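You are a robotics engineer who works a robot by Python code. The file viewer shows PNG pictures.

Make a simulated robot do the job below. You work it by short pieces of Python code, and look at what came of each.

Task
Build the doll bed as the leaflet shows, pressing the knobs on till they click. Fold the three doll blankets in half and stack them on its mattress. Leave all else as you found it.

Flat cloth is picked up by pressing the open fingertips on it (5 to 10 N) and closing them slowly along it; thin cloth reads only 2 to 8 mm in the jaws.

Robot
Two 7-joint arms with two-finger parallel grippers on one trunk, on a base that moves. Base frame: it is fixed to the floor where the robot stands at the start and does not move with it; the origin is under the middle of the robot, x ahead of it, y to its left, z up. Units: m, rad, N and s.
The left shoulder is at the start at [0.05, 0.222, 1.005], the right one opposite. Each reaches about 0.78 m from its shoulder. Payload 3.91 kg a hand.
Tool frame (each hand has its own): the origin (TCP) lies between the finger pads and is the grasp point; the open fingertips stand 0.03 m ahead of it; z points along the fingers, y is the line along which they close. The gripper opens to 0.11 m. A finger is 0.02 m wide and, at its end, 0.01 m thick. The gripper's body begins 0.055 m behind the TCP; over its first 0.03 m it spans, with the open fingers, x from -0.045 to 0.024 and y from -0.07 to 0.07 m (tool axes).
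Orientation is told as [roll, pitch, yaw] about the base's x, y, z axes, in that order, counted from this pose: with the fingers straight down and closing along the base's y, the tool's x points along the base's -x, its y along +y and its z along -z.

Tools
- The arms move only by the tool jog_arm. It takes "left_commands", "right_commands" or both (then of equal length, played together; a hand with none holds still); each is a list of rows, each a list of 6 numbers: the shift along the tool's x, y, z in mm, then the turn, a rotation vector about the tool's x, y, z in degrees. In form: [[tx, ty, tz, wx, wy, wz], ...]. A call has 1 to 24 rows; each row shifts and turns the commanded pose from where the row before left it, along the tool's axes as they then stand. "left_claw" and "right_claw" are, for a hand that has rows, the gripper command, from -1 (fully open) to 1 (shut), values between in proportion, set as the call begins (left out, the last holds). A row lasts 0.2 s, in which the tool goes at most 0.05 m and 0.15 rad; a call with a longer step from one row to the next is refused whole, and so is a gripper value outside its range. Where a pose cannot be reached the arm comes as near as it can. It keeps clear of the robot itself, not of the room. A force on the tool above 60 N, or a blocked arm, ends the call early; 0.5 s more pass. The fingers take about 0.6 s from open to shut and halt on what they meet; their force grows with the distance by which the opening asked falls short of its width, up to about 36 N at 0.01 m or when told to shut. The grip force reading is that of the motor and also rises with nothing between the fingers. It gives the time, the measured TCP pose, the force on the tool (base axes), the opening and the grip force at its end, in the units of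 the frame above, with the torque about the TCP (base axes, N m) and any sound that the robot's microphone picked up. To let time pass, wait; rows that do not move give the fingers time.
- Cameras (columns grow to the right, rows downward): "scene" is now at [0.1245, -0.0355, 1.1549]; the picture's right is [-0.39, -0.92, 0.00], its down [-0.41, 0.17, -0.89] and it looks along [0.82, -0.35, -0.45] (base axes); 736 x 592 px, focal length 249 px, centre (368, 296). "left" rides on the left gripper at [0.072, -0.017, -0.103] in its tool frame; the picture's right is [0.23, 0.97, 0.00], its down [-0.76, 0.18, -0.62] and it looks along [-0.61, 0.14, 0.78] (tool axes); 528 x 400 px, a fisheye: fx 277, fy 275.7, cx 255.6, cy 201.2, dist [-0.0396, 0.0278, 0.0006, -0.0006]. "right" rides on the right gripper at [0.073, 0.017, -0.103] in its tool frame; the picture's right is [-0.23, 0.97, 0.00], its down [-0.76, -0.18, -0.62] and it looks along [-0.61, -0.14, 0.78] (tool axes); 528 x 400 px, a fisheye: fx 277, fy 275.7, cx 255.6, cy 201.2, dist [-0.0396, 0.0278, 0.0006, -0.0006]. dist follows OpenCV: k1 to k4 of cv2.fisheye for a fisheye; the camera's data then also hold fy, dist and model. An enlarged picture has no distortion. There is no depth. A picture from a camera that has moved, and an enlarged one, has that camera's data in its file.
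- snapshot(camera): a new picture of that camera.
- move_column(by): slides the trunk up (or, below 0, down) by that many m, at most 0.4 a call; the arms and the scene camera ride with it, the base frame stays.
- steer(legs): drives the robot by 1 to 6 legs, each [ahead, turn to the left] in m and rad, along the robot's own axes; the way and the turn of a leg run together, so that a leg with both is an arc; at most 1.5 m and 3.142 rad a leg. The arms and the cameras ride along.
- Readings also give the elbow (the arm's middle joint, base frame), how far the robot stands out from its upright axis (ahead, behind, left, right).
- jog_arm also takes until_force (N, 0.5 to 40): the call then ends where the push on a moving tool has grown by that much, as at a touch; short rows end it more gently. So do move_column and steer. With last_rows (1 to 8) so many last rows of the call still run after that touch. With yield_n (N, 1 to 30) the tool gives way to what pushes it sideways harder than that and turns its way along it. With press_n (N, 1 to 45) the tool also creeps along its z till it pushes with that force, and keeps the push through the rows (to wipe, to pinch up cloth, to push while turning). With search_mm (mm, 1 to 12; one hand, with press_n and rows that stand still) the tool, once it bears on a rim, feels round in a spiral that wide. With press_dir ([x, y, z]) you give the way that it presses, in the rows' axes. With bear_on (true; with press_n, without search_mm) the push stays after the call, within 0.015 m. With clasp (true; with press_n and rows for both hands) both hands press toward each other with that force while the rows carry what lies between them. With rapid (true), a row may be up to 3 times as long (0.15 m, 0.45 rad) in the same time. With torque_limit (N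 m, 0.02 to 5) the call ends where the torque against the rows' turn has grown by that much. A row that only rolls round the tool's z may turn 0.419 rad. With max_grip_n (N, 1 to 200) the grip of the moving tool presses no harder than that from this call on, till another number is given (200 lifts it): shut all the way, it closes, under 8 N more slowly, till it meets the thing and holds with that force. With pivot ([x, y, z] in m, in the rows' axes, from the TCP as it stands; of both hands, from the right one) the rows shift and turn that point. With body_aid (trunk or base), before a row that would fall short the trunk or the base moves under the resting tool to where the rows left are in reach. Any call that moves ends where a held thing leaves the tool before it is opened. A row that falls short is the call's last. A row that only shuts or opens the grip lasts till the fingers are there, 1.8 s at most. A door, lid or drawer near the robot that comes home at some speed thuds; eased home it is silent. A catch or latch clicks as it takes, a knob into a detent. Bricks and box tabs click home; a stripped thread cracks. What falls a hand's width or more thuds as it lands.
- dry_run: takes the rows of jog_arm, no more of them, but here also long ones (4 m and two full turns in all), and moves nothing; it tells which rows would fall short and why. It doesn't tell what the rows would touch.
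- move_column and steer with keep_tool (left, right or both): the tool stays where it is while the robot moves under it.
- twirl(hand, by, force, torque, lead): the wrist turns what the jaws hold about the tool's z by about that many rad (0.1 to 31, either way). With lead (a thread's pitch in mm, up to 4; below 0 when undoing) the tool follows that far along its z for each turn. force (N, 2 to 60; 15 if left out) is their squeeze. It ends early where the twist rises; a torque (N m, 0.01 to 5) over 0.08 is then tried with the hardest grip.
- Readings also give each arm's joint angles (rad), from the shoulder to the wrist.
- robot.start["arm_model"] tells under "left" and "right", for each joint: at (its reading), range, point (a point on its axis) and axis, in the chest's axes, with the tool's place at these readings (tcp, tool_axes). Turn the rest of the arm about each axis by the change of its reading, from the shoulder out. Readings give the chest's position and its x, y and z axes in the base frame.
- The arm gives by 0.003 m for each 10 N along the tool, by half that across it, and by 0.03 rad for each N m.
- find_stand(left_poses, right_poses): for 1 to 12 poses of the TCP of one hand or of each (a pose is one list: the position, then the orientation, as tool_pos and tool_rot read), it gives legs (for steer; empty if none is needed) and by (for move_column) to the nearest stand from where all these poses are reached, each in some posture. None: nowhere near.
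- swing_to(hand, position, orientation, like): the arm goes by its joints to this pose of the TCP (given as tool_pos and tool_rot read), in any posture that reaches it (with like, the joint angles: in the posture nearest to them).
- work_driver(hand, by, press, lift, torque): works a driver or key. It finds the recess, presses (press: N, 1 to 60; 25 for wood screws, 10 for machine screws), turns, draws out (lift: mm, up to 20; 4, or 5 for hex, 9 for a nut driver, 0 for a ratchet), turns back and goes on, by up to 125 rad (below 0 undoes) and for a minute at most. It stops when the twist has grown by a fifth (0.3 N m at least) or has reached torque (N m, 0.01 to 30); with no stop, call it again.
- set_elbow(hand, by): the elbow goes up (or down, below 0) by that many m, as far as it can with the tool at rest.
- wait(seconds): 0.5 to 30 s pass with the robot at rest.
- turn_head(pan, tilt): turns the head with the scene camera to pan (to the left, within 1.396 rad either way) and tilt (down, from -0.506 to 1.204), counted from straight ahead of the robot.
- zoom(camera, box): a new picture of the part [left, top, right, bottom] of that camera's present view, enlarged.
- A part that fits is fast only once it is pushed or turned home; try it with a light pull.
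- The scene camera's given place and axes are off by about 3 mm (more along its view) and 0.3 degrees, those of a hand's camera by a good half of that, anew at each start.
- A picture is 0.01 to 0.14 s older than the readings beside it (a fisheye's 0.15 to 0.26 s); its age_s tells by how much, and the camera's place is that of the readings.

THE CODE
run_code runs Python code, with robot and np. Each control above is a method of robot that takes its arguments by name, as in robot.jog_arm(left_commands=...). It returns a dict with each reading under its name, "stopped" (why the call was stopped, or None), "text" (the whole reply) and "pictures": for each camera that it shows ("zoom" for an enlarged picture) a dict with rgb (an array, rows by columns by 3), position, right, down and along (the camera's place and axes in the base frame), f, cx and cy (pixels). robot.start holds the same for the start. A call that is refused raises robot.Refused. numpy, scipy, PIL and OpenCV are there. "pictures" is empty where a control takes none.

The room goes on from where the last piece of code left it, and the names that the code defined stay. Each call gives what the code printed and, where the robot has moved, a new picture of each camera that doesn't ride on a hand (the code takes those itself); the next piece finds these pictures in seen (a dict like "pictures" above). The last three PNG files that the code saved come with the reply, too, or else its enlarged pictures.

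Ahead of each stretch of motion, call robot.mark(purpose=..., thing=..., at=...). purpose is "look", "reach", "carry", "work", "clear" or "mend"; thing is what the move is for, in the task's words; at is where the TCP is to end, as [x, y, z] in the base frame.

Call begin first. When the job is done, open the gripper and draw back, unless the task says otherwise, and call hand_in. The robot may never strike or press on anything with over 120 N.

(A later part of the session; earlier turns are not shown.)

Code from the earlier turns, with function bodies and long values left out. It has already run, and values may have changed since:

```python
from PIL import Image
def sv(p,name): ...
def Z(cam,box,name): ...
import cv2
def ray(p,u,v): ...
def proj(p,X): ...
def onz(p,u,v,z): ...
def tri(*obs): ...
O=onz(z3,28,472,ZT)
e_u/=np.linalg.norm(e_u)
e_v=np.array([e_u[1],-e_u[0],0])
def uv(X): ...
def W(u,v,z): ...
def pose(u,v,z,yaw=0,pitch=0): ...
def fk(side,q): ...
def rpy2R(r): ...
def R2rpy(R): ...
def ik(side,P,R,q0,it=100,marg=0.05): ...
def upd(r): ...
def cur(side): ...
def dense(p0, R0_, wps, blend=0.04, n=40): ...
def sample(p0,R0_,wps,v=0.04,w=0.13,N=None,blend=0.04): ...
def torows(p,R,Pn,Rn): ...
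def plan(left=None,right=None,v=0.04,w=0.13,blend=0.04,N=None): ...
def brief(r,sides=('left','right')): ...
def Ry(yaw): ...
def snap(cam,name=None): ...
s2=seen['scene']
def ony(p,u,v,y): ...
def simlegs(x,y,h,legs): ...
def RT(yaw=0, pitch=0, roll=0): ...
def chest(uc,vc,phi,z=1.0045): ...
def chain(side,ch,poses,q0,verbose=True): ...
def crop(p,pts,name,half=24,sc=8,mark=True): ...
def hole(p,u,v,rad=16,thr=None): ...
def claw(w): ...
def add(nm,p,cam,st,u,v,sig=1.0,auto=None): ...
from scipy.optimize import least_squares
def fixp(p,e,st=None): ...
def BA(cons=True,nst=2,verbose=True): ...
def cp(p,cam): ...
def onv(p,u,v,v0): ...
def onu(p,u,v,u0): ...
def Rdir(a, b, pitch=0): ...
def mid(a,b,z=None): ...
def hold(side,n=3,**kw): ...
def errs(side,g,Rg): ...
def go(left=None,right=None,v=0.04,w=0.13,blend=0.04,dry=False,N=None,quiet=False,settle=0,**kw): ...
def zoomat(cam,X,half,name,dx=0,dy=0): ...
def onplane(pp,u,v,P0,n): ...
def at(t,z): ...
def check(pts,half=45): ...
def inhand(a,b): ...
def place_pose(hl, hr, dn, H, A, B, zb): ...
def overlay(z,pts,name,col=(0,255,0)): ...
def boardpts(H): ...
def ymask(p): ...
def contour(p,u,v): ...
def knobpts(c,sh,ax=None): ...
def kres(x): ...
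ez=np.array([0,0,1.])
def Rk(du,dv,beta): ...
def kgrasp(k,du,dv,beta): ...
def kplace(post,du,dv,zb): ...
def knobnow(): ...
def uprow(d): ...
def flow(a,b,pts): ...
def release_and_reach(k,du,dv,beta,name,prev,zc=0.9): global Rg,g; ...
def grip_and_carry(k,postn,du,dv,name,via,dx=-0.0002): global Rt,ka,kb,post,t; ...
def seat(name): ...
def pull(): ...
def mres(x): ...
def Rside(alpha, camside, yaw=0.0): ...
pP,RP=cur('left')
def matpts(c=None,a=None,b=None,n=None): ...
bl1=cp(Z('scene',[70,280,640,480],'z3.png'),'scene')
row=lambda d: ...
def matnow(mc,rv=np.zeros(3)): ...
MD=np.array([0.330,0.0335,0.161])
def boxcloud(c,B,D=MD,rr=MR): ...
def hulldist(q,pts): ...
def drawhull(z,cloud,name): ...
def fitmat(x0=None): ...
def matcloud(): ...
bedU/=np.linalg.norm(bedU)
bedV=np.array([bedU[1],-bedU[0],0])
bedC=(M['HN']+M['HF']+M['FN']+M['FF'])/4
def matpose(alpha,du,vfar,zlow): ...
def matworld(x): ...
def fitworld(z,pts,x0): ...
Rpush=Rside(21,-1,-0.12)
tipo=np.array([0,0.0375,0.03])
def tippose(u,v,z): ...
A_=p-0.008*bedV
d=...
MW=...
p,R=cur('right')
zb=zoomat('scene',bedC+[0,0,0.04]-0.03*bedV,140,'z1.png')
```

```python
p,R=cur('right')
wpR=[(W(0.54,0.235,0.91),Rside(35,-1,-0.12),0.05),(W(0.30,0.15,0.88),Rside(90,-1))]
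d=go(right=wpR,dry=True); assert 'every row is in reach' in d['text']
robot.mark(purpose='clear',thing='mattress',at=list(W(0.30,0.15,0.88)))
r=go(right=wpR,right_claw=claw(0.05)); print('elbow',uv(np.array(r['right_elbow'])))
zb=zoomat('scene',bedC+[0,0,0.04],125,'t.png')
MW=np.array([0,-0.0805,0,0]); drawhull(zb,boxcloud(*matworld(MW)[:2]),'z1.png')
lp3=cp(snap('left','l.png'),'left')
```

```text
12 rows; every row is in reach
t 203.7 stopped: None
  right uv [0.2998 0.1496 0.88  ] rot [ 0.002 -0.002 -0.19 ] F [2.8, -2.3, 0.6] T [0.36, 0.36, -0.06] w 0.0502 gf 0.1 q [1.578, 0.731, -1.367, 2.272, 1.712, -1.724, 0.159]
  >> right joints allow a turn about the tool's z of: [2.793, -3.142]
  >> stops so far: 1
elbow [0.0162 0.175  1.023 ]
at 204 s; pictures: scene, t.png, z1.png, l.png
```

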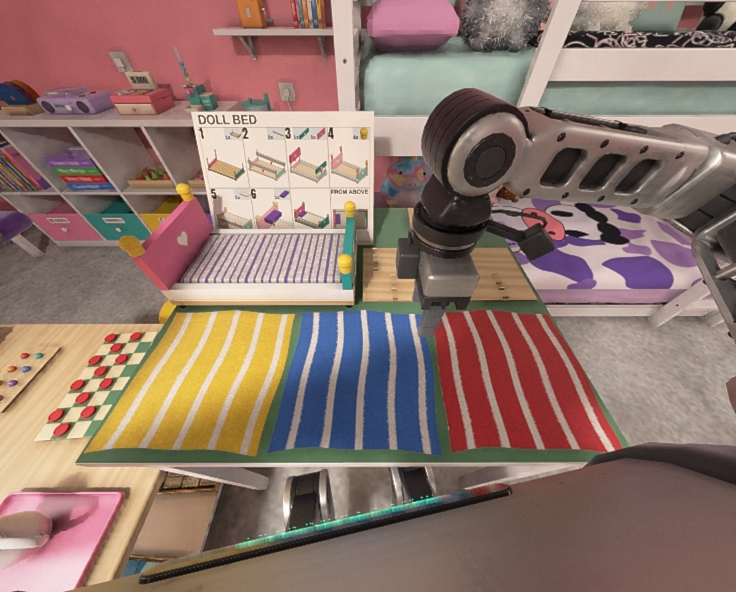

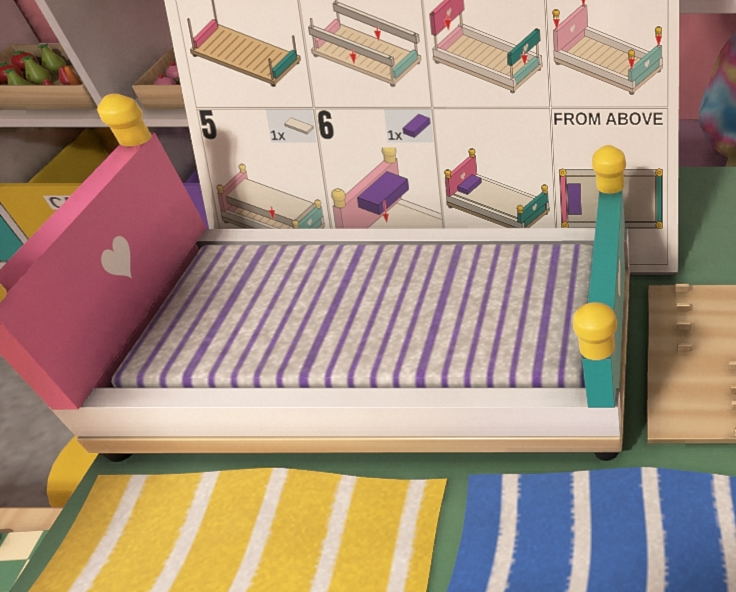

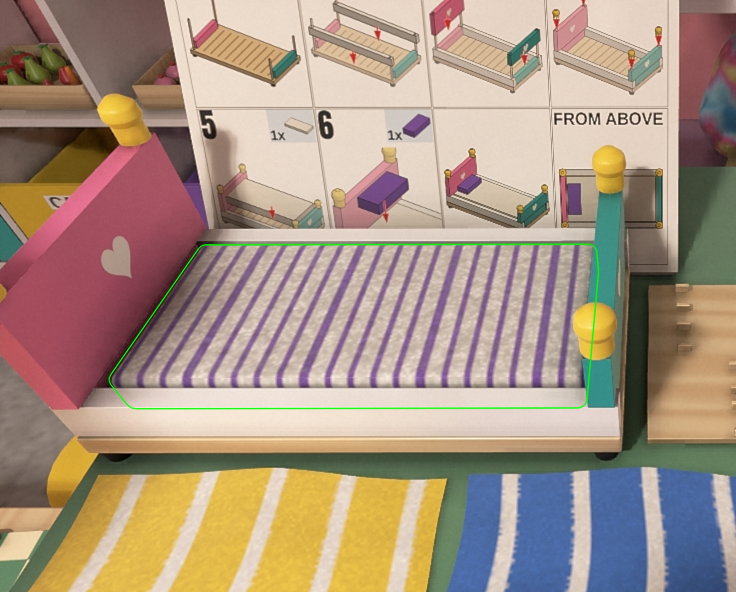

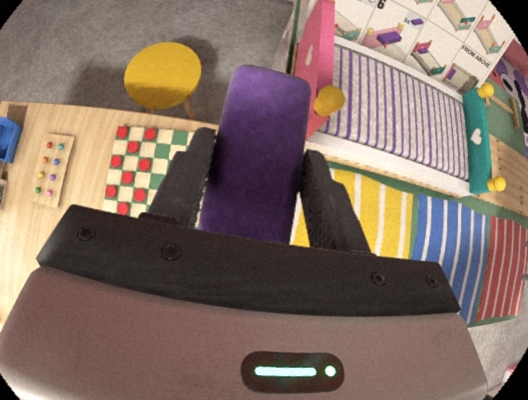

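```python
pc=RP.T@(W(0.081,0.437,0.7255)-pP); pc[1]=0   # middle of the pillow's underside, tool axes
Rt=Rk(bedV@e_u,bedV@e_v,45)
ZM=0.781
t=W(0.684,0.3695,ZM)-Rt@pc; print(uv(t),pc)
wp=[(W(0.69,0.25,0.965),Rt,0.06),(t+[0,0,0.05],Rt,0.03),(t+[0,0,0.008],Rt)]
d=go(left=wp,dry=True); assert 'every row is in reach' in d['text']
robot.mark(purpose='carry',thing='pillow',at=list(t))
r=go(left=wp,v=0.035,quiet=True)
r=go(left=[(t-[0,0,0.002],Rt)],v=0.004,until_force=5); errs('left',t,Rt)
zb=zoomat('scene',W(0.69,0.37,0.80),70,'z1.png')
```

```text
[0.6839 0.3513 0.8121] [-0.0091  0.      0.0349]
11 rows; every row is in reach
t 207.6 stopped: None
  left uv [0.6842 0.3513 0.8125] rot [0.002 0.787 1.384] F [0.5, -0.7, 3.1] T [0.36, 0.01, 0.08] w 0.0475 gf 15.9 q [1.637, 0.902, -1.888, 1.782, -2.288, 0.784, 1.079]
  >> left joints allow a turn about the tool's z of: [4.538, -2.967]
  >> stops so far: 1
  err mm (u,v,z) [0.2653 0.0291 0.4256] rot mrad [-1.6066 -1.4077 -0.545 ]
at 208 s; pictures: scene, z1.png
```

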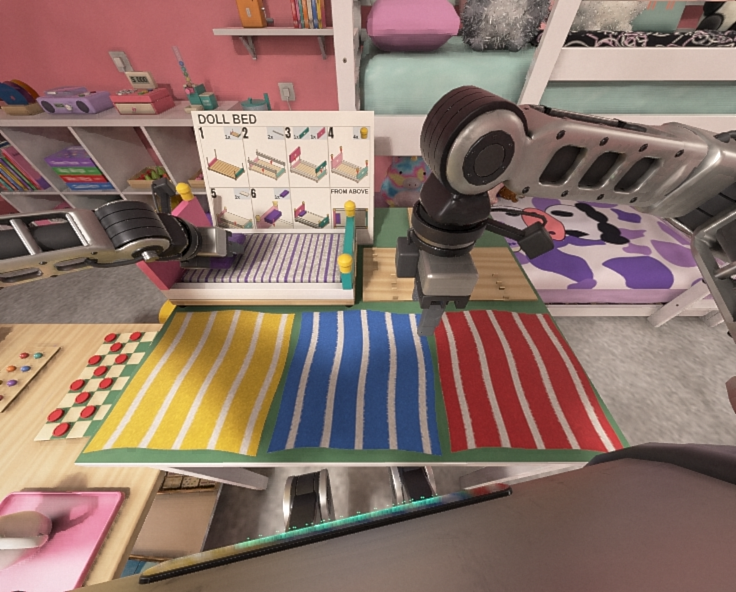

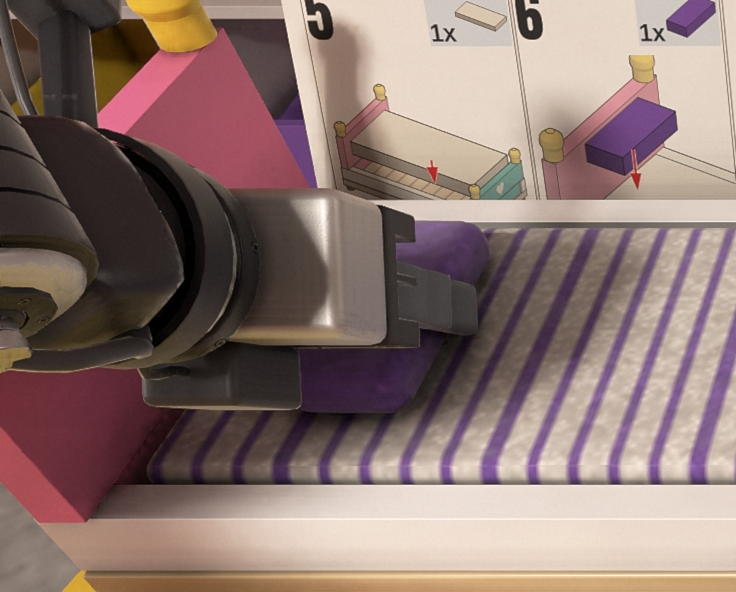

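```python
p,R=cur('left')
Rq=Rk(bedV@e_u,bedV@e_v,20)
def tq(u,z): return W(u,0.371,z)-0.03*Rq[:,2]
wp=[(p+[0,0,0.034],R,0.012),(tq(0.611,0.822),Rq,0.012),(tq(0.611,0.7885),Rq)]
d=go(left=wp+[(tq(0.674,0.7885),Rq)],dry=True); assert 'every row is in reach' in d['text']
robot.mark(purpose='work',thing='pillow',at=list(tq(0.674,0.7885)))
upd(robot.jog_arm(left_commands=[[0]*6]*2,left_claw=claw(0.06),max_grip_n=200))
r=go(left=wp,v=0.022,settle=2); errs('left',tq(0.611,0.7885),Rq)
lp4=cp(snap('left','l.png'),'left')
zb=zoomat('scene',W(0.67,0.37,0.80),70,'z1.png')
```

```text
8 rows; every row is in reach
t 210.5 stopped: None
  left uv [0.6115 0.3602 0.8166] rot [0.    0.347 1.384] F [1.3, -0.7, 1.2] T [0.19, 0.17, 0.14] w 0.0595 gf 0.1 q [1.703, 0.559, -1.847, 1.464, -1.682, 1.124, 0.784]
  >> left joints allow a turn about the tool's z of: [3.665, -2.269]
  >> stops so far: 1
  err mm (u,v,z) [ 0.4996 -0.5824 -0.0908] rot mrad [ 2.0658 -0.007   0.8703]
at 211 s; pictures: scene, l.png, z1.png
```

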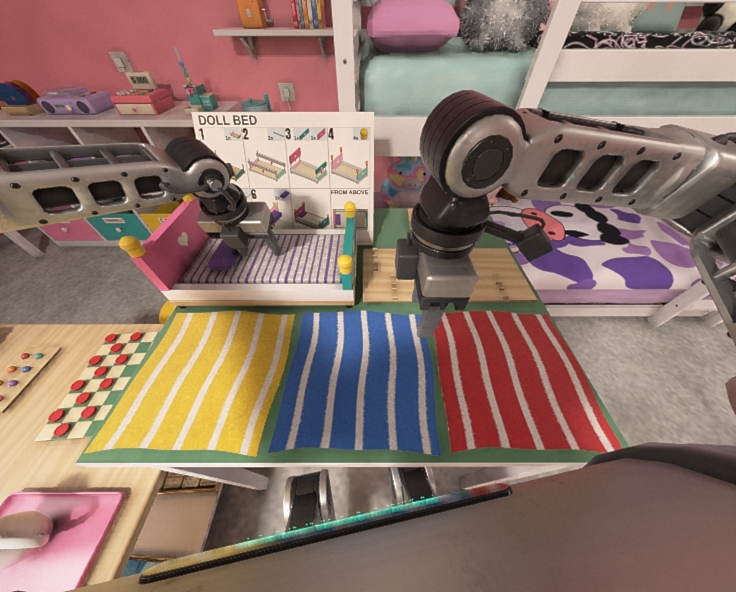

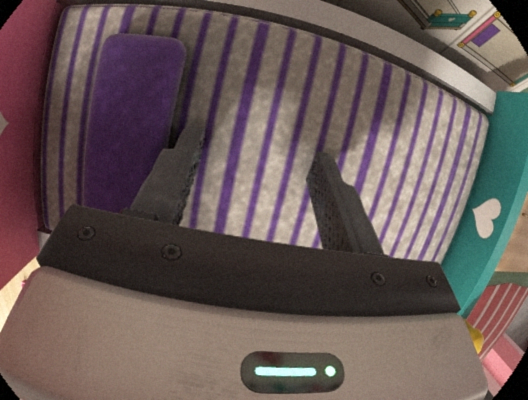

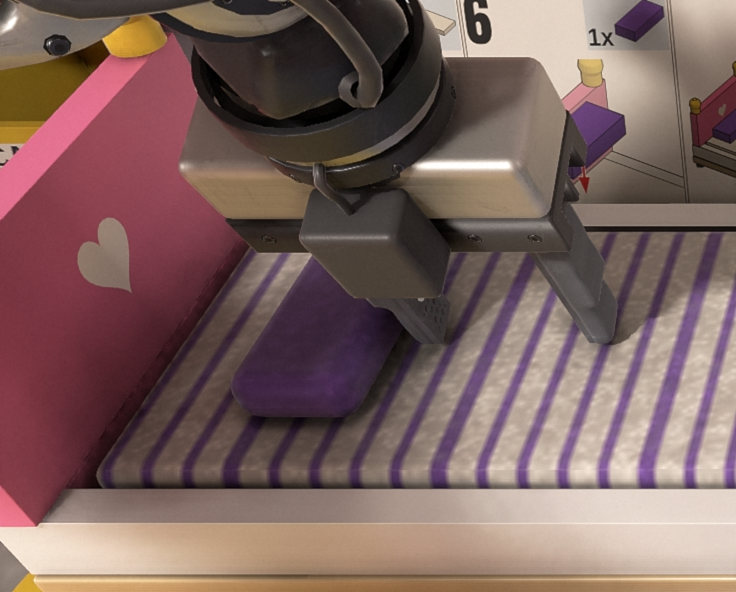

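```python
print('pillow ends',uv(onz(lp4,145,34,0.797)),uv(onz(zb,300,417,0.783)))
r=go(left=[(tq(0.675,0.7885),Rq)],v=0.01,settle=2,until_force=6); errs('left',tq(0.675,0.7885),Rq)
lp4=cp(snap('left','l.png'),'left')
zb=zoomat('scene',W(0.70,0.37,0.80),70,'z1.png')
```

```text
pillow ends [0.6833 0.424  0.797 ] [0.6861 0.3183 0.783 ]
t 213.7 stopped: None
  left uv [0.6745 0.3607 0.8168] rot [0.    0.347 1.386] F [-0.1, 0.3, 0.2] T [0.01, 0.01, 0.05] w 0.0595 gf 0.0 q [1.689, 0.679, -1.833, 1.424, -1.651, 1.108, 0.616]
  >> left joints allow a turn about the tool's z of: [3.491, -2.443]
  >> stops so far: 1
  err mm (u,v,z) [-0.4515 -0.0171  0.1092] rot mrad [ 2.0658 -0.009   2.8703]
at 214 s; pictures: scene, l.png, z1.png
```

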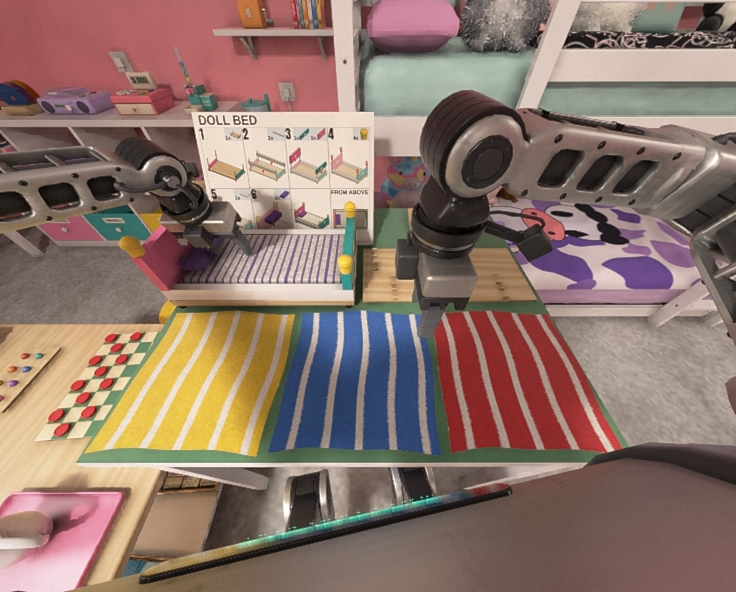

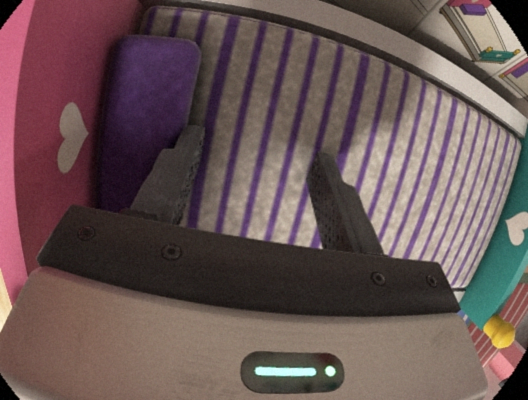

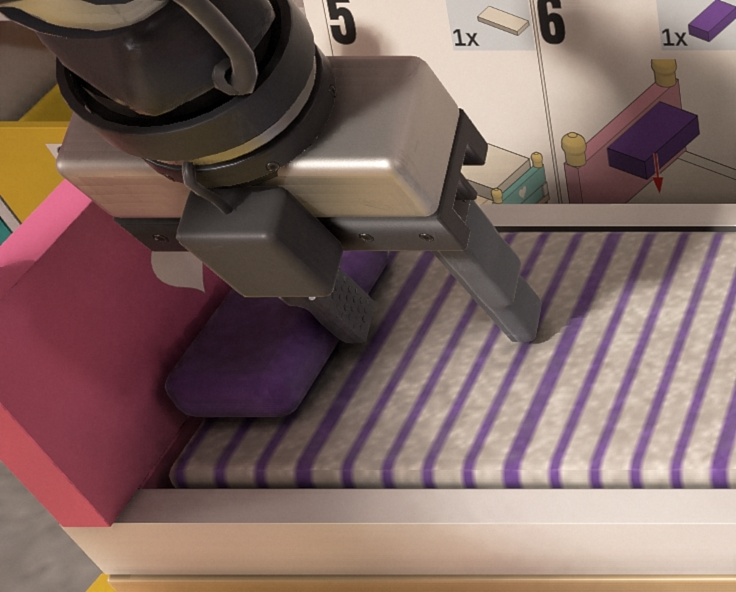

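```python
def ortho(p,z,u0=0.82,u1=-0.04,v0=0.30,v1=-0.03,res=0.0007):
    us=np.arange(u0,u1,-res); vs=np.arange(v0,v1,-res); U,V=np.meshgrid(us,vs)
    X=O[None,None]+U[...,None]*e_u+V[...,None]*e_v; X[...,2]=z
    q=proj(p,X.reshape(-1,3)).reshape(U.shape+(2,)).astype(np.float32)
    return cv2.remap(p['rgb'],q[...,0],q[...,1],cv2.INTER_CUBIC),us,vs
def grid(im,us,vs,step=0.05):
    im=im.copy()
    for u in np.arange(-0.1,1,step):
        if us.min()<u<us.max(): i=int(np.argmin(abs(us-u))); cv2.line(im,(i,0),(i,8),(0,0,0),1); cv2.putText(im,'%d'%round(u*100),(i-8,22),0,0.4,(0,0,0),1)
    for v in np.arange(-0.1,1,step):
        if vs.min()<v<vs.max(): j=int(np.argmin(abs(vs-v))); cv2.line(im,(0,j),(8,j),(0,0,0),1); cv2.putText(im,'%d'%round(v*100),(10,j+4),0,0.4,(0,0,0),1)
    return im
oa,us,vs=ortho(bl1,0.722); ob,_,_=ortho(cp(s2,'scene'),0.722)
Image.fromarray(np.vstack([grid(oa,us,vs),grid(ob,us,vs)])).save('z1.png')
```

```text
at 214 s; pictures: z1.png
```

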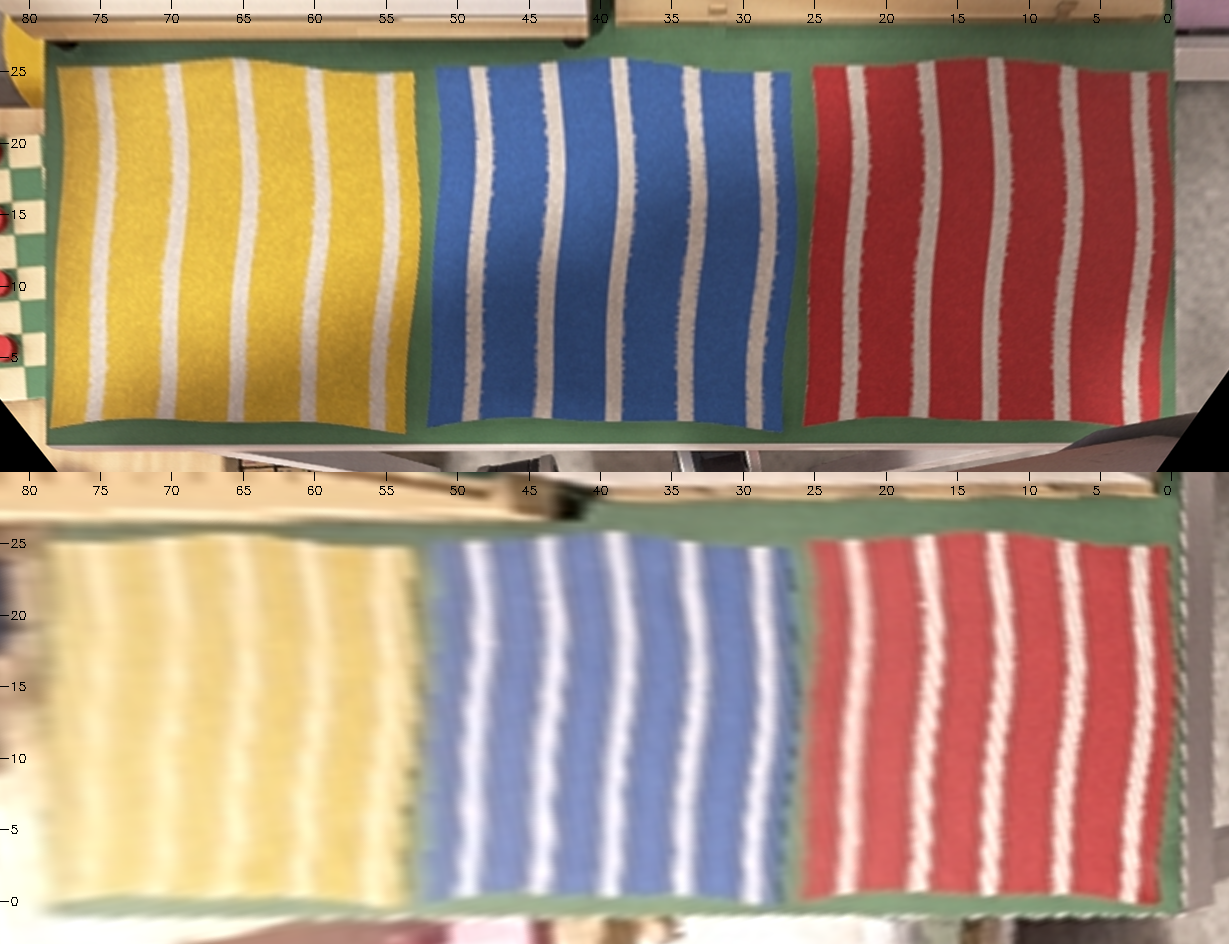

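```python
hsv=cv2.cvtColor(cv2.GaussianBlur(oa,(0,0),1),cv2.COLOR_RGB2HSV)
green=(hsv[...,0]>45)&(hsv[...,0]<90)&(hsv[...,1]>40)
BL={}
for nm,uc in dict(yellow=0.655,blue=0.391,red=0.127).items():
    ci=int(np.argmin(abs(us-uc))); cj=int(np.argmin(abs(vs-0.13)))
    def ends_v(u):
        i=int(np.argmin(abs(us-u))); col=green[:,i]; a=cj; b=cj
        while a>0 and not col[a:a+1].all(): a-=1
        while b<len(vs)-1 and not col[b] and vs[b]>-0.004: b+=1
        return vs[a],vs[b]
    row=green[cj]; a=ci; b=ci
    while not row[a] and us[a]<uc+0.13: a-=1
    while not row[b] and us[b]>uc-0.128: b+=1
    c=(us[a]+us[b])/2
    E=[ends_v(c+d) for d in(0.11,0.09,0.045,0,-0.045,-0.09,-0.11)]
    print(nm,round(us[a],4),round(us[b],4),np.round(E,3).tolist(),np.round(np.mean(E,1),4))
    BL[nm]=(c,np.mean(E[1]),np.mean(E[5]))
Rv=Rside(90,-1); ZC=0.7225
def pinchpts(nm,z=ZC):
    c,vl,vr=BL[nm]; return W(c+0.09,vl+0.001,z),W(c-0.09,vr+0.001,z)
def tip2tcp(P,R): return P-0.03*R[:,2]
PL,PR=pinchpts('blue')
p,R=cur('left')
wpL=[(p+[0,0,0.045]-0.012*e_u,R,0.02),(W(0.56,0.22,0.87),Rk(-0.7,0.7,8),0.08),(tip2tcp(PL,Rv)+[0,0,0.05],Rv,0.03),(tip2tcp(PL,Rv)+[0,0,0.008],Rv)]
wpR=[(tip2tcp(PR,Rv)+[0,0,0.07],Rv,0.03),(tip2tcp(PR,Rv)+[0,0,0.008],Rv)]
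Rl=Rside(55,-1)
def pair(uc,v,z,R,b=0.04,half=0.09): return (tip2tcp(W(uc+half,v,z),R),R,b),(tip2tcp(W(uc-half,v,z),R),R,b)
test=[pair(0.391,0.14,0.87,Rside(80,-1)),pair(0.571,0.19,0.91,Rside(65,-1)),pair(0.571,0.45,0.90,Rl),pair(0.571,0.332,0.79,Rl)]
d=go(left=wpL,right=wpR,dry=True)
d=go(left=wpL[1:]+[a for a,b in test],right=[(cur('right')[0],cur('right')[1])]+wpR+[b for a,b in test],dry=True)
```

```text
yellow 0.7836 0.5267 [[0.258, 0.001], [0.258, 0.004], [0.259, 0.005], [0.262, 0.003], [0.258, 0.003], [0.253, -0.002], [0.253, -0.004]] [0.1296 0.131  0.1317 0.1324 0.1306 0.1257 0.1243]
blue 0.5169 0.2628 [[0.255, 0.004], [0.255, 0.007], [0.259, 0.006], [0.262, 0.004], [0.255, 0.005], [0.251, 0.001], [0.252, -0.002]] [0.1296 0.131  0.1324 0.1331 0.1299 0.1261 0.1247]
red 0.2558 -0.0011 [[0.258, 0.003], [0.257, 0.005], [0.26, 0.006], [0.264, 0.004], [0.261, 0.004], [0.255, -0.004], [0.255, -0.004]] [0.1303 0.1313 0.1331 0.1341 0.1324 0.125  0.125 ]
17 rows; every row is in reach
32 rows; left hand would fall short: row 10, 11, 12 (row 10: the arm would meet the other arm; short by 0.004 m and 0.017 rad; another posture of the arm reaches the last pose; with body_aid the robot looks for a place from which the rows are in reach)
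right hand would fall short: row 11 (row 11: the arm would meet the other arm; short by 0.035 m and 0.052 rad; another posture of the arm reaches the last pose; with body_aid the robot looks for a place from which the rows are in reach)
at 214 s; pictures: scene
```

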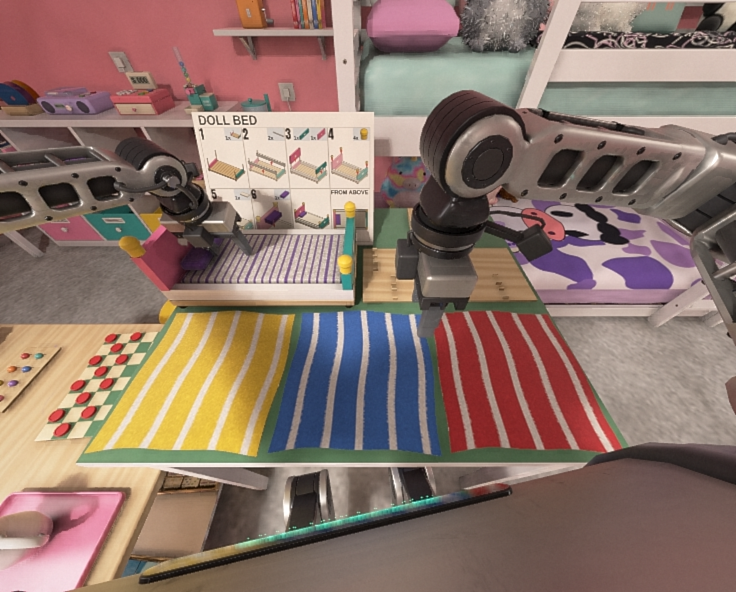

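```python
def drywp(L,Rr):
    r=robot.dry_run(left_commands=torows(*cur('left'),[w[0] for w in L],[w[1] for w in L]),right_commands=torows(*cur('right'),[w[0] for w in Rr],[w[1] for w in Rr])); print(r['text'])
for nm in('blue','red','yellow'):
    c=BL[nm][0]
    seq=[pair(c,0.14,0.80,Rv),pair(c,0.13,0.722,Rv),pair(c,0.14,0.87,Rside(80,-1)),pair(0.571,0.19,0.91,Rside(65,-1)),pair(0.571,0.45,0.90,Rl),pair(0.571,0.332,0.79,Rl),pair(0.571,0.28,0.84,Rl)]
    print(nm); drywp([wpL[1]]+[a for a,b in seq],[(tip2tcp(W(min(c-0.09,0.3),0.14,0.85),Rv),Rv)]+[b for a,b in seq])
```

```text
blue
every row is in reach
red
right hand would fall short: row 5 (row 5: joint 4 at its end (1 is at the shoulder); short by 0.41 m and 0.244 rad; another posture of the arm reaches the last pose; with body_aid the robot looks for a place from which the rows are in reach)
yellow
every row is in reach
at 214 s; pictures: scene
```

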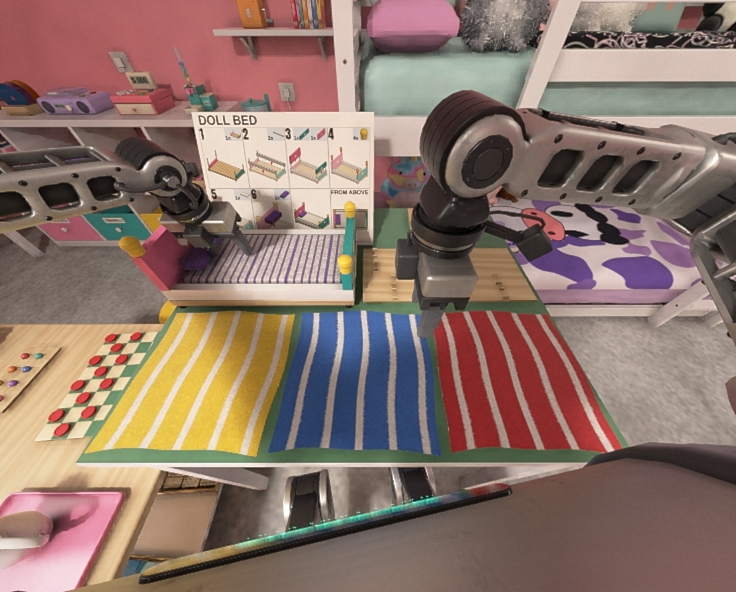

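```python
robot.mark(purpose='reach',thing='blue doll blanket',at=list(tip2tcp(PL,Rv)))
r=go(left=wpL,right=wpR,left_claw=claw(0.06),right_claw=claw(0.06),quiet=True)
errs('left',tip2tcp(PL,Rv),Rv); errs('right',tip2tcp(PR,Rv),Rv)
def both(n,**kw):
    r=upd(robot.jog_arm(left_commands=[[0]*6]*n,right_commands=[[0]*6]*n,**kw)); brief(r); return r
r=both(6,press_n=7)
snap('left','l.png'); snap('right','r.png')
zb=zoomat('scene',W(0.39,0.13,0.74),130,'z1.png')
```

```text
err mm (u,v,z) [ 1.0449 -0.3951  6.5   ] rot mrad [-2.0154  6.9956 -4.4003]
  err mm (u,v,z) [-0.1831  0.568   7.4   ] rot mrad [ 2.     -0.0006  0.6066]
t 219.0 stopped: None
  left uv [0.4811 0.1315 0.7514] rot [-0.002 -0.005 -0.194] F [1.2, -1.0, 4.8] T [0.23, 0.13, 0.16] w 0.0595 gf 0.0 q [1.637, 0.442, -1.923, 2.094, -1.686, 1.265, -0.091]
  right uv [0.2997 0.1278 0.7552] rot [ 0.     0.    -0.192] F [0.8, -0.2, 2.2] T [0.01, -0.11, 0.07] w 0.06 gf 0.0 q [1.332, 0.735, -1.637, 2.323, 1.286, -1.527, 0.206]
  >> left joints allow a turn about the tool's z of: [2.793, -3.142]
  >> right joints allow a turn about the tool's z of: [2.967, -3.316]
  >> stops so far: 1
at 219 s; pictures: scene, l.png, r.png, z1.png
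```

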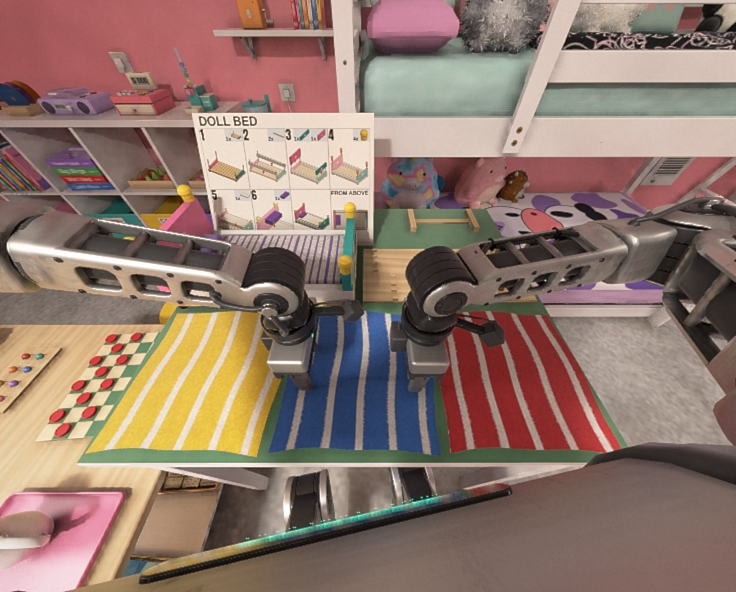

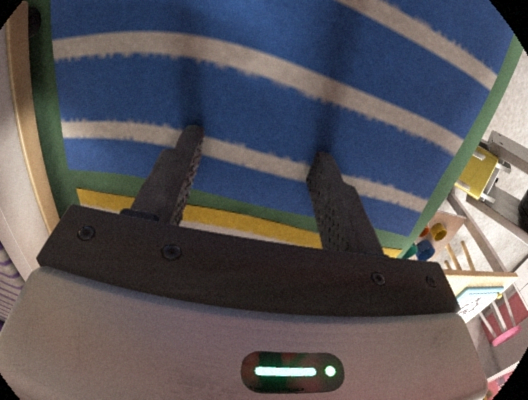

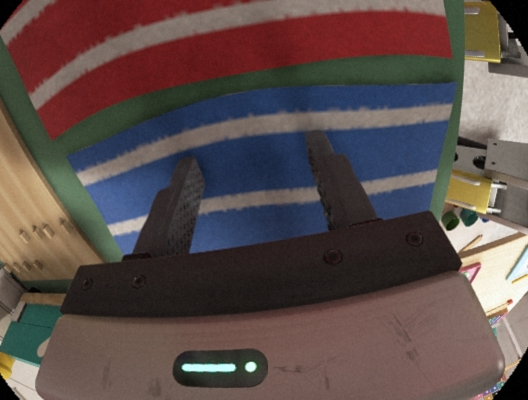

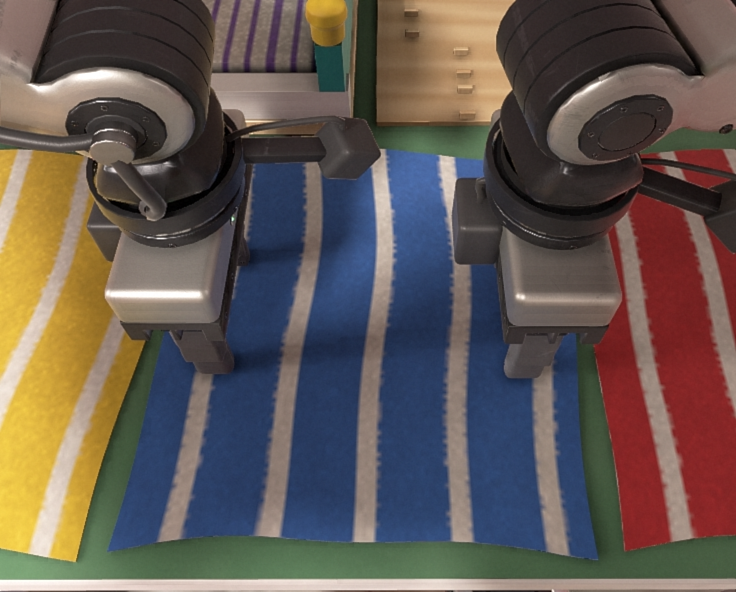

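```python
r=both(6,press_n=8)
```

```text
t 220.5 stopped: None
  left uv [0.4811 0.1315 0.7513] rot [-0.002 -0.007 -0.194] F [1.5, -1.2, 7.0] T [0.25, 0.12, 0.16] w 0.0595 gf 0.2 q [1.637, 0.442, -1.923, 2.091, -1.684, 1.267, -0.093]
  right uv [0.2997 0.1274 0.7514] rot [ 0.    0.   -0.19] F [0.2, -0.5, 9.8] T [-0.03, 0.03, 0.03] w 0.0602 gf 0.5 q [1.323, 0.733, -1.644, 2.32, 1.272, -1.522, 0.206]
  >> left joints allow a turn about the tool's z of: [2.793, -3.142]
  >> right joints allow a turn about the tool's z of: [2.967, -3.316]
  >> stops so far: 1
at 221 s; pictures: scene
```

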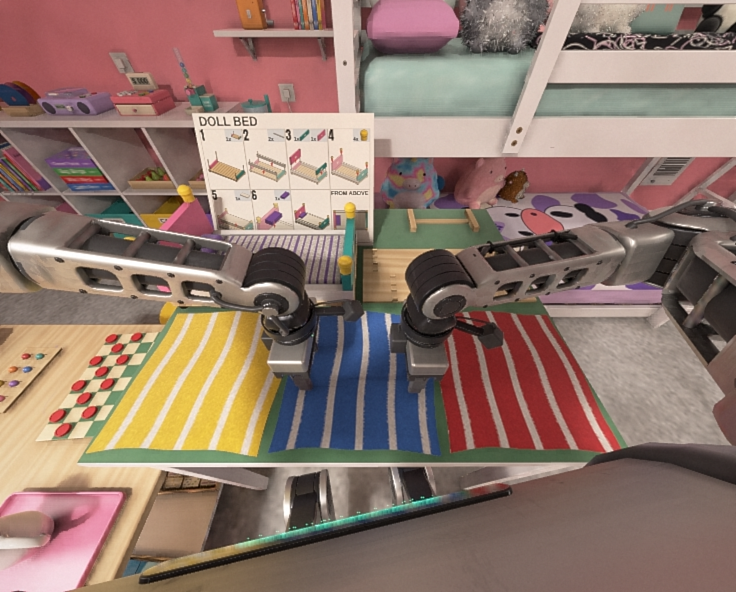

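```python
robot.mark(purpose='work',thing='blue doll blanket',at=list(tip2tcp(PL,Rv)))
r=both(8,press_n=8,left_claw=1.0,right_claw=1.0,max_grip_n=30)
snap('left','l.png'); snap('right','r.png')
zb=zoomat('scene',W(0.39,0.13,0.74),130,'z1.png')
```

```text
t 224.5 stopped: None
  left uv [0.4809 0.1331 0.7524] rot [-0.012  0.    -0.196] F [-1.0, -2.1, 5.7] T [-0.14, 0.12, 0.07] w 0.0024 gf 36.4 q [1.637, 0.447, -1.92, 2.096, -1.695, 1.262, -0.091]
  right uv [0.2999 0.1289 0.7516] rot [-0.009 -0.005 -0.189] F [2.1, -1.5, 8.8] T [-0.13, 0.08, -0.05] w 0.0022 gf 36.0 q [1.323, 0.737, -1.642, 2.321, 1.264, -1.52, 0.204]
  >> left joints allow a turn about the tool's z of: [2.793, -3.142]
  >> right joints allow a turn about the tool's z of: [2.967, -3.316]
  >> stops so far: 1
at 225 s; pictures: scene, l.png, r.png, z1.png
```

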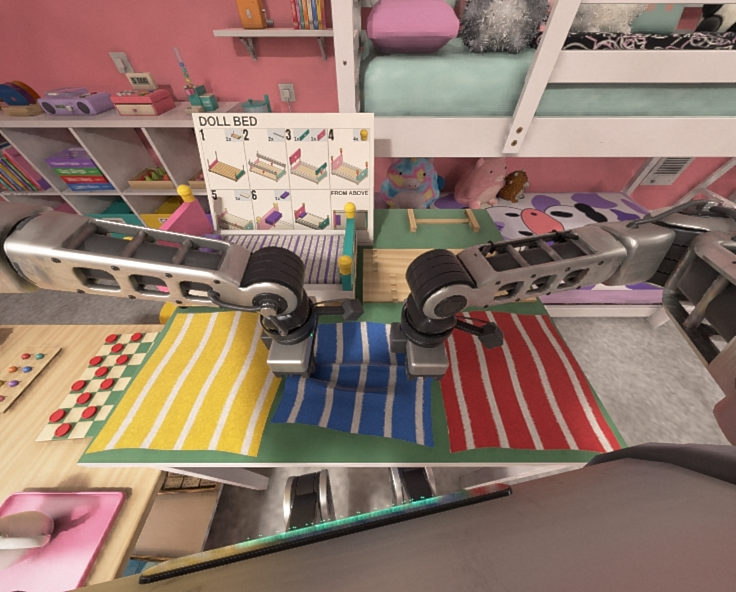

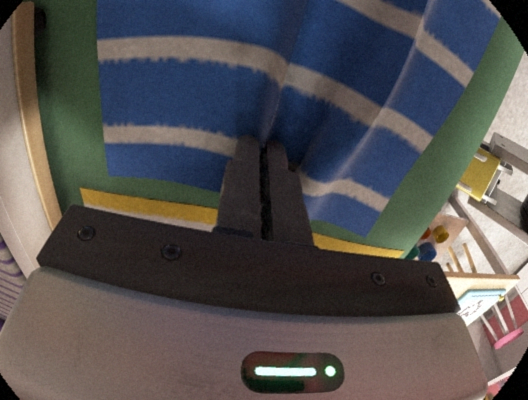

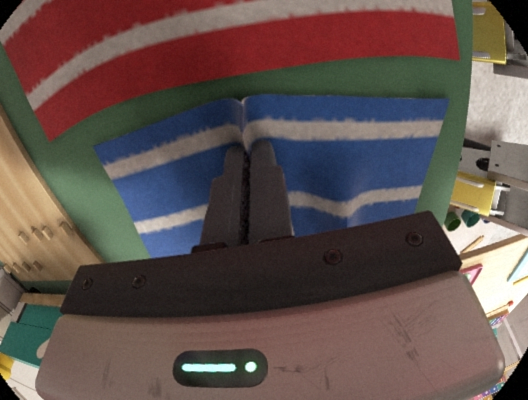

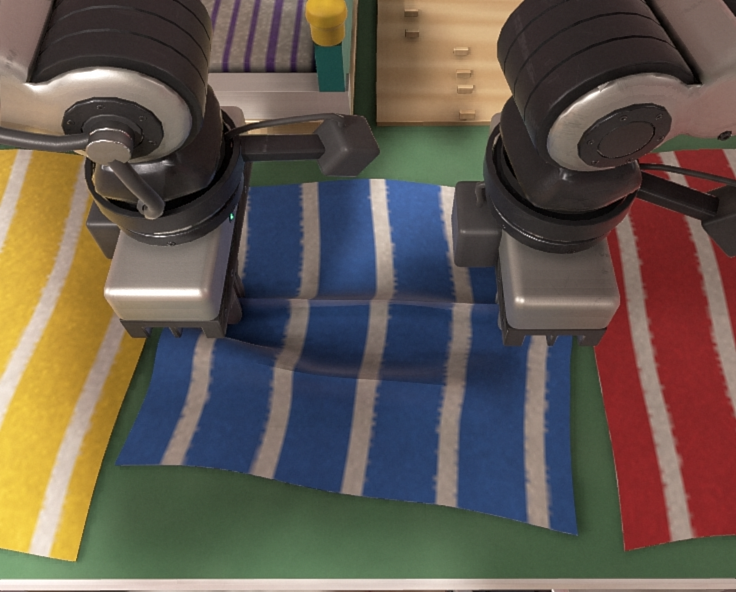

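```python
lq=cp(snap('left'),'left'); rq=snap('right')
print('near corners',uv(onz(zb,118,464,0.7215)),uv(onz(zb,577,534,0.7215)))
print('near edge',[np.round(uv(onz(zb,u,v,0.7215))[:2],3) for u,v in[(175,465),(265,476),(352,494),(446,505),(538,526)]])
print('far edge',[np.round(uv(onz(zb,u,v,0.7215))[:2],3) for u,v in[(309,182),(377,179),(446,186)]])
print('far left',uv(onz(lq,108,177,0.7215)),'near left',uv(onz(lq,361,239,0.7215)),'far right',uv(onz(rq,95,146,0.7215)),'near right',uv(onz(rq,449,99,0.7215)))
Z('left',[150,40,420,260],'z1.png'); Z('right',[160,70,380,250],'z2.png')
```

```text
near corners [0.5261 0.0415 0.7215] [0.2806 0.0085 0.7215]
near edge [array([0.495, 0.041]), array([0.445, 0.036]), array([0.397, 0.027]), array([0.348, 0.022]), array([0.3  , 0.012])]
far edge [array([0.436, 0.229]), array([0.387, 0.232]), array([0.337, 0.225])]
far left [0.5162 0.2243 0.7215] near left [0.5302 0.0447 0.7215] far right [0.2679 0.2219 0.7215] near right [0.2821 0.0108 0.7215]
at 225 s; pictures: z1.png, z2.png
```

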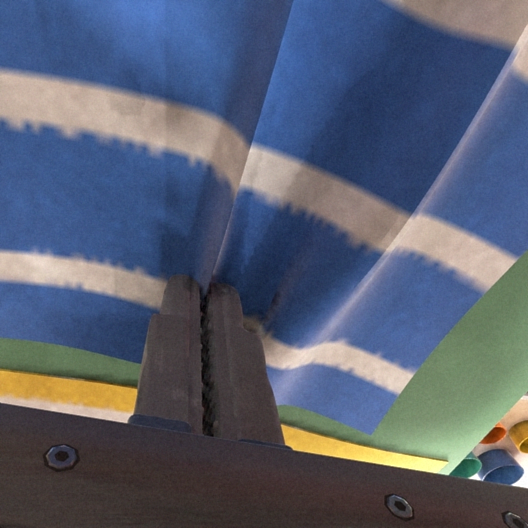

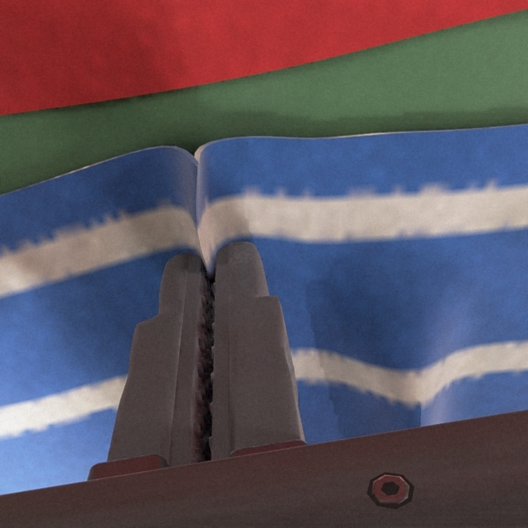

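```python
pl_,Rl_=cur('left'); pr_,Rr_=cur('right')
robot.mark(purpose='work',thing='blue doll blanket',at=list(pl_+[0,0,0.16]))
a1_,b1_=pair(0.391,0.131,0.79,Rv,0.04); a2_,b2_=pair(0.41,0.16,0.88,Rside(78,-1))
r=go(left=[a1_,a2_],right=[b1_,b2_],v=0.022,settle=3)
snap('left','l.png'); snap('right','r.png')
zb=zoomat('scene',W(0.41,0.16,0.80),130,'z1.png')
```

```text
t 227.0 stopped: None
  left uv [0.4999 0.1534 0.9057] rot [-0.202 -0.004 -0.19 ] F [-0.9, -1.2, 0.4] T [0.32, 0.0, 0.02] w 0.0024 gf 36.0 q [1.955, 0.574, -1.682, 2.183, -1.45, 1.442, -0.148]
  right uv [0.3209 0.1538 0.9061] rot [-0.199  0.003 -0.19 ] F [0.2, 0.1, 0.0] T [0.09, 0.04, 0.1] w 0.0022 gf 36.0 q [1.677, 0.623, -1.37, 2.311, 1.621, -1.766, 0.286]
  >> left joints allow a turn about the tool's z of: [2.793, -3.142]
  >> right joints allow a turn about the tool's z of: [2.618, -3.142]
  >> stops so far: 1
at 228 s; pictures: scene, l.png, r.png, z1.png
```

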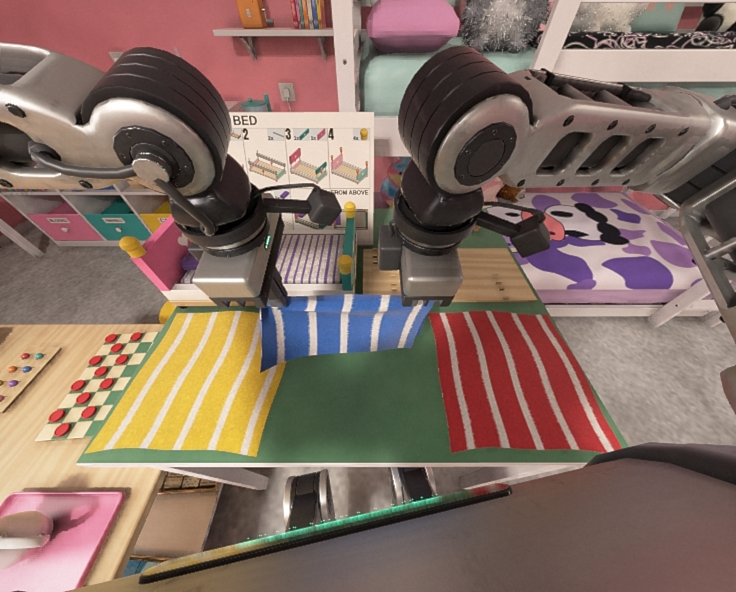

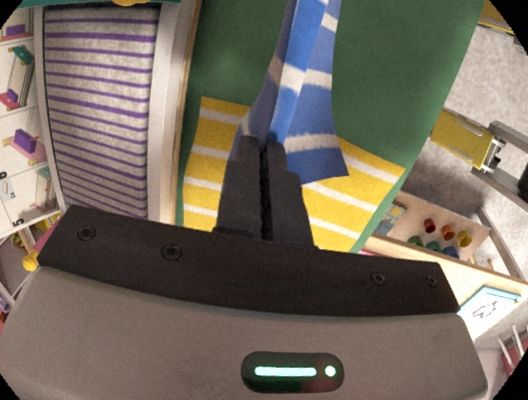

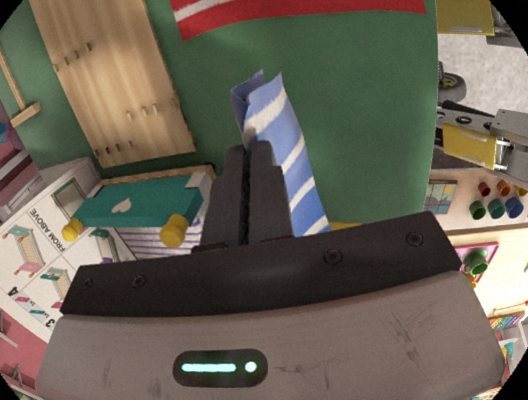

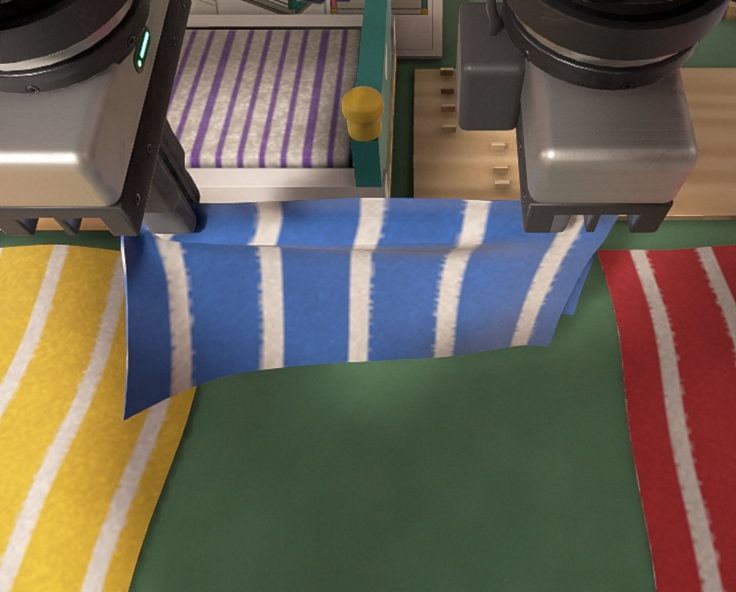

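```python
rz=Z('right',[200,50,340,190],'z1.png'); lz=cp(Z('left',[200,0,400,200],'z2.png'),'left'); rq=snap('right'); lq=cp(snap('left'),'left')
for nm,ob in dict(nearR=[(zb,549,346),(rq,281,70)],farR=[(zb,574,315),(rq,262,69)],nearL=[(zb,125,420),(lq,348,174)]).items():
    X,e=tri(*ob); print(nm,uv(X),e)
for s in('left','right'):
    p,R=cur(s); print(s,'tip',uv(p+0.03*R[:,2]))
zc=zoomat('scene',W(0.32,0.16,0.82),50,'z3.png')
```

```text
nearR [0.3018 0.1561 0.7521] [0.0001, 0.0001]
farR [0.291  0.1654 0.7772] [0.003, 0.003]
nearL [0.5301 0.0865 0.8009] [0.001, 0.001]
left tip [0.5    0.1594 0.8763]
right tip [0.3208 0.1597 0.8767]
at 228 s; pictures: z1.png, z2.png, z3.png
```

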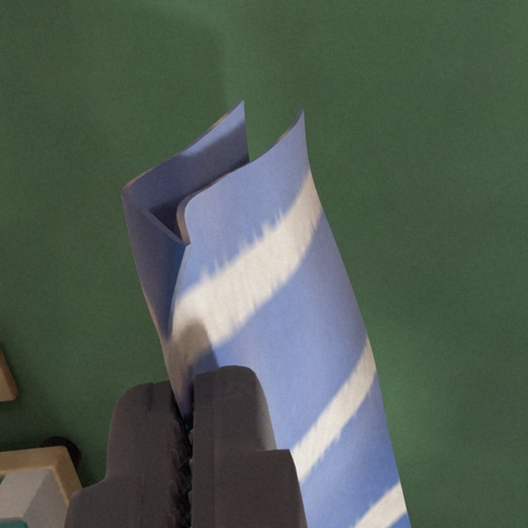

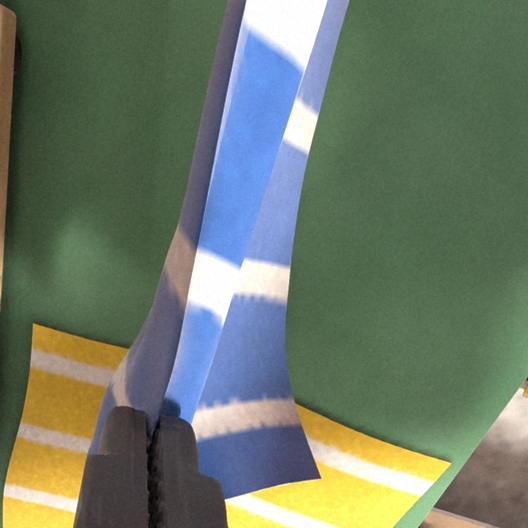

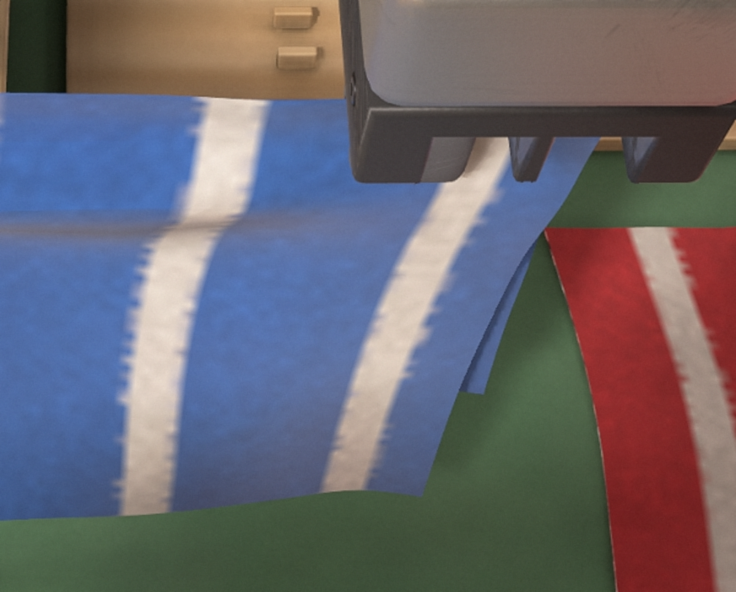

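```python
zd=zoomat('scene',W(0.47,0.15,0.84),60,'z1.png')
for nm,ob in dict(fold2L=[(zb,258,203),(lz,192,291)],fold2R=[(zb,282,202),(lz,200,247)],kink2L=[(zb,252,246),(lz,231,318)],kink2R=[(zb,280,246),(lz,240,265)],
   hem2=[(zb,272,369),(lz,289,283)],hem1=[(zb,181,390),(lz,296,411)],fold3=[(zb,361,198),(lz,246,28)],kink3=[(zb,358,249),(lz,304,70)]).items():
    X,e=tri(*ob); print(nm,uv(X),e)
```

```text
fold2L [0.4564 0.1569 0.8859] [0.0014, 0.0014]
fold2R [0.4464 0.1579 0.8856] [0.0001, 0.0001]
kink2L [0.4627 0.1464 0.866 ] [0.0, 0.0]
kink2R [0.4502 0.1484 0.8633] [0.0005, 0.0005]
hem2 [0.4646 0.1265 0.7782] [0.0001, 0.0001]
hem1 [0.5073 0.1058 0.7943] [0.0003, 0.0003]
fold3 [0.4107 0.1608 0.8842] [0.0018, 0.0018]
kink3 [0.4121 0.1483 0.8607] [0.0008, 0.0008]
at 228 s; pictures: z1.png
```

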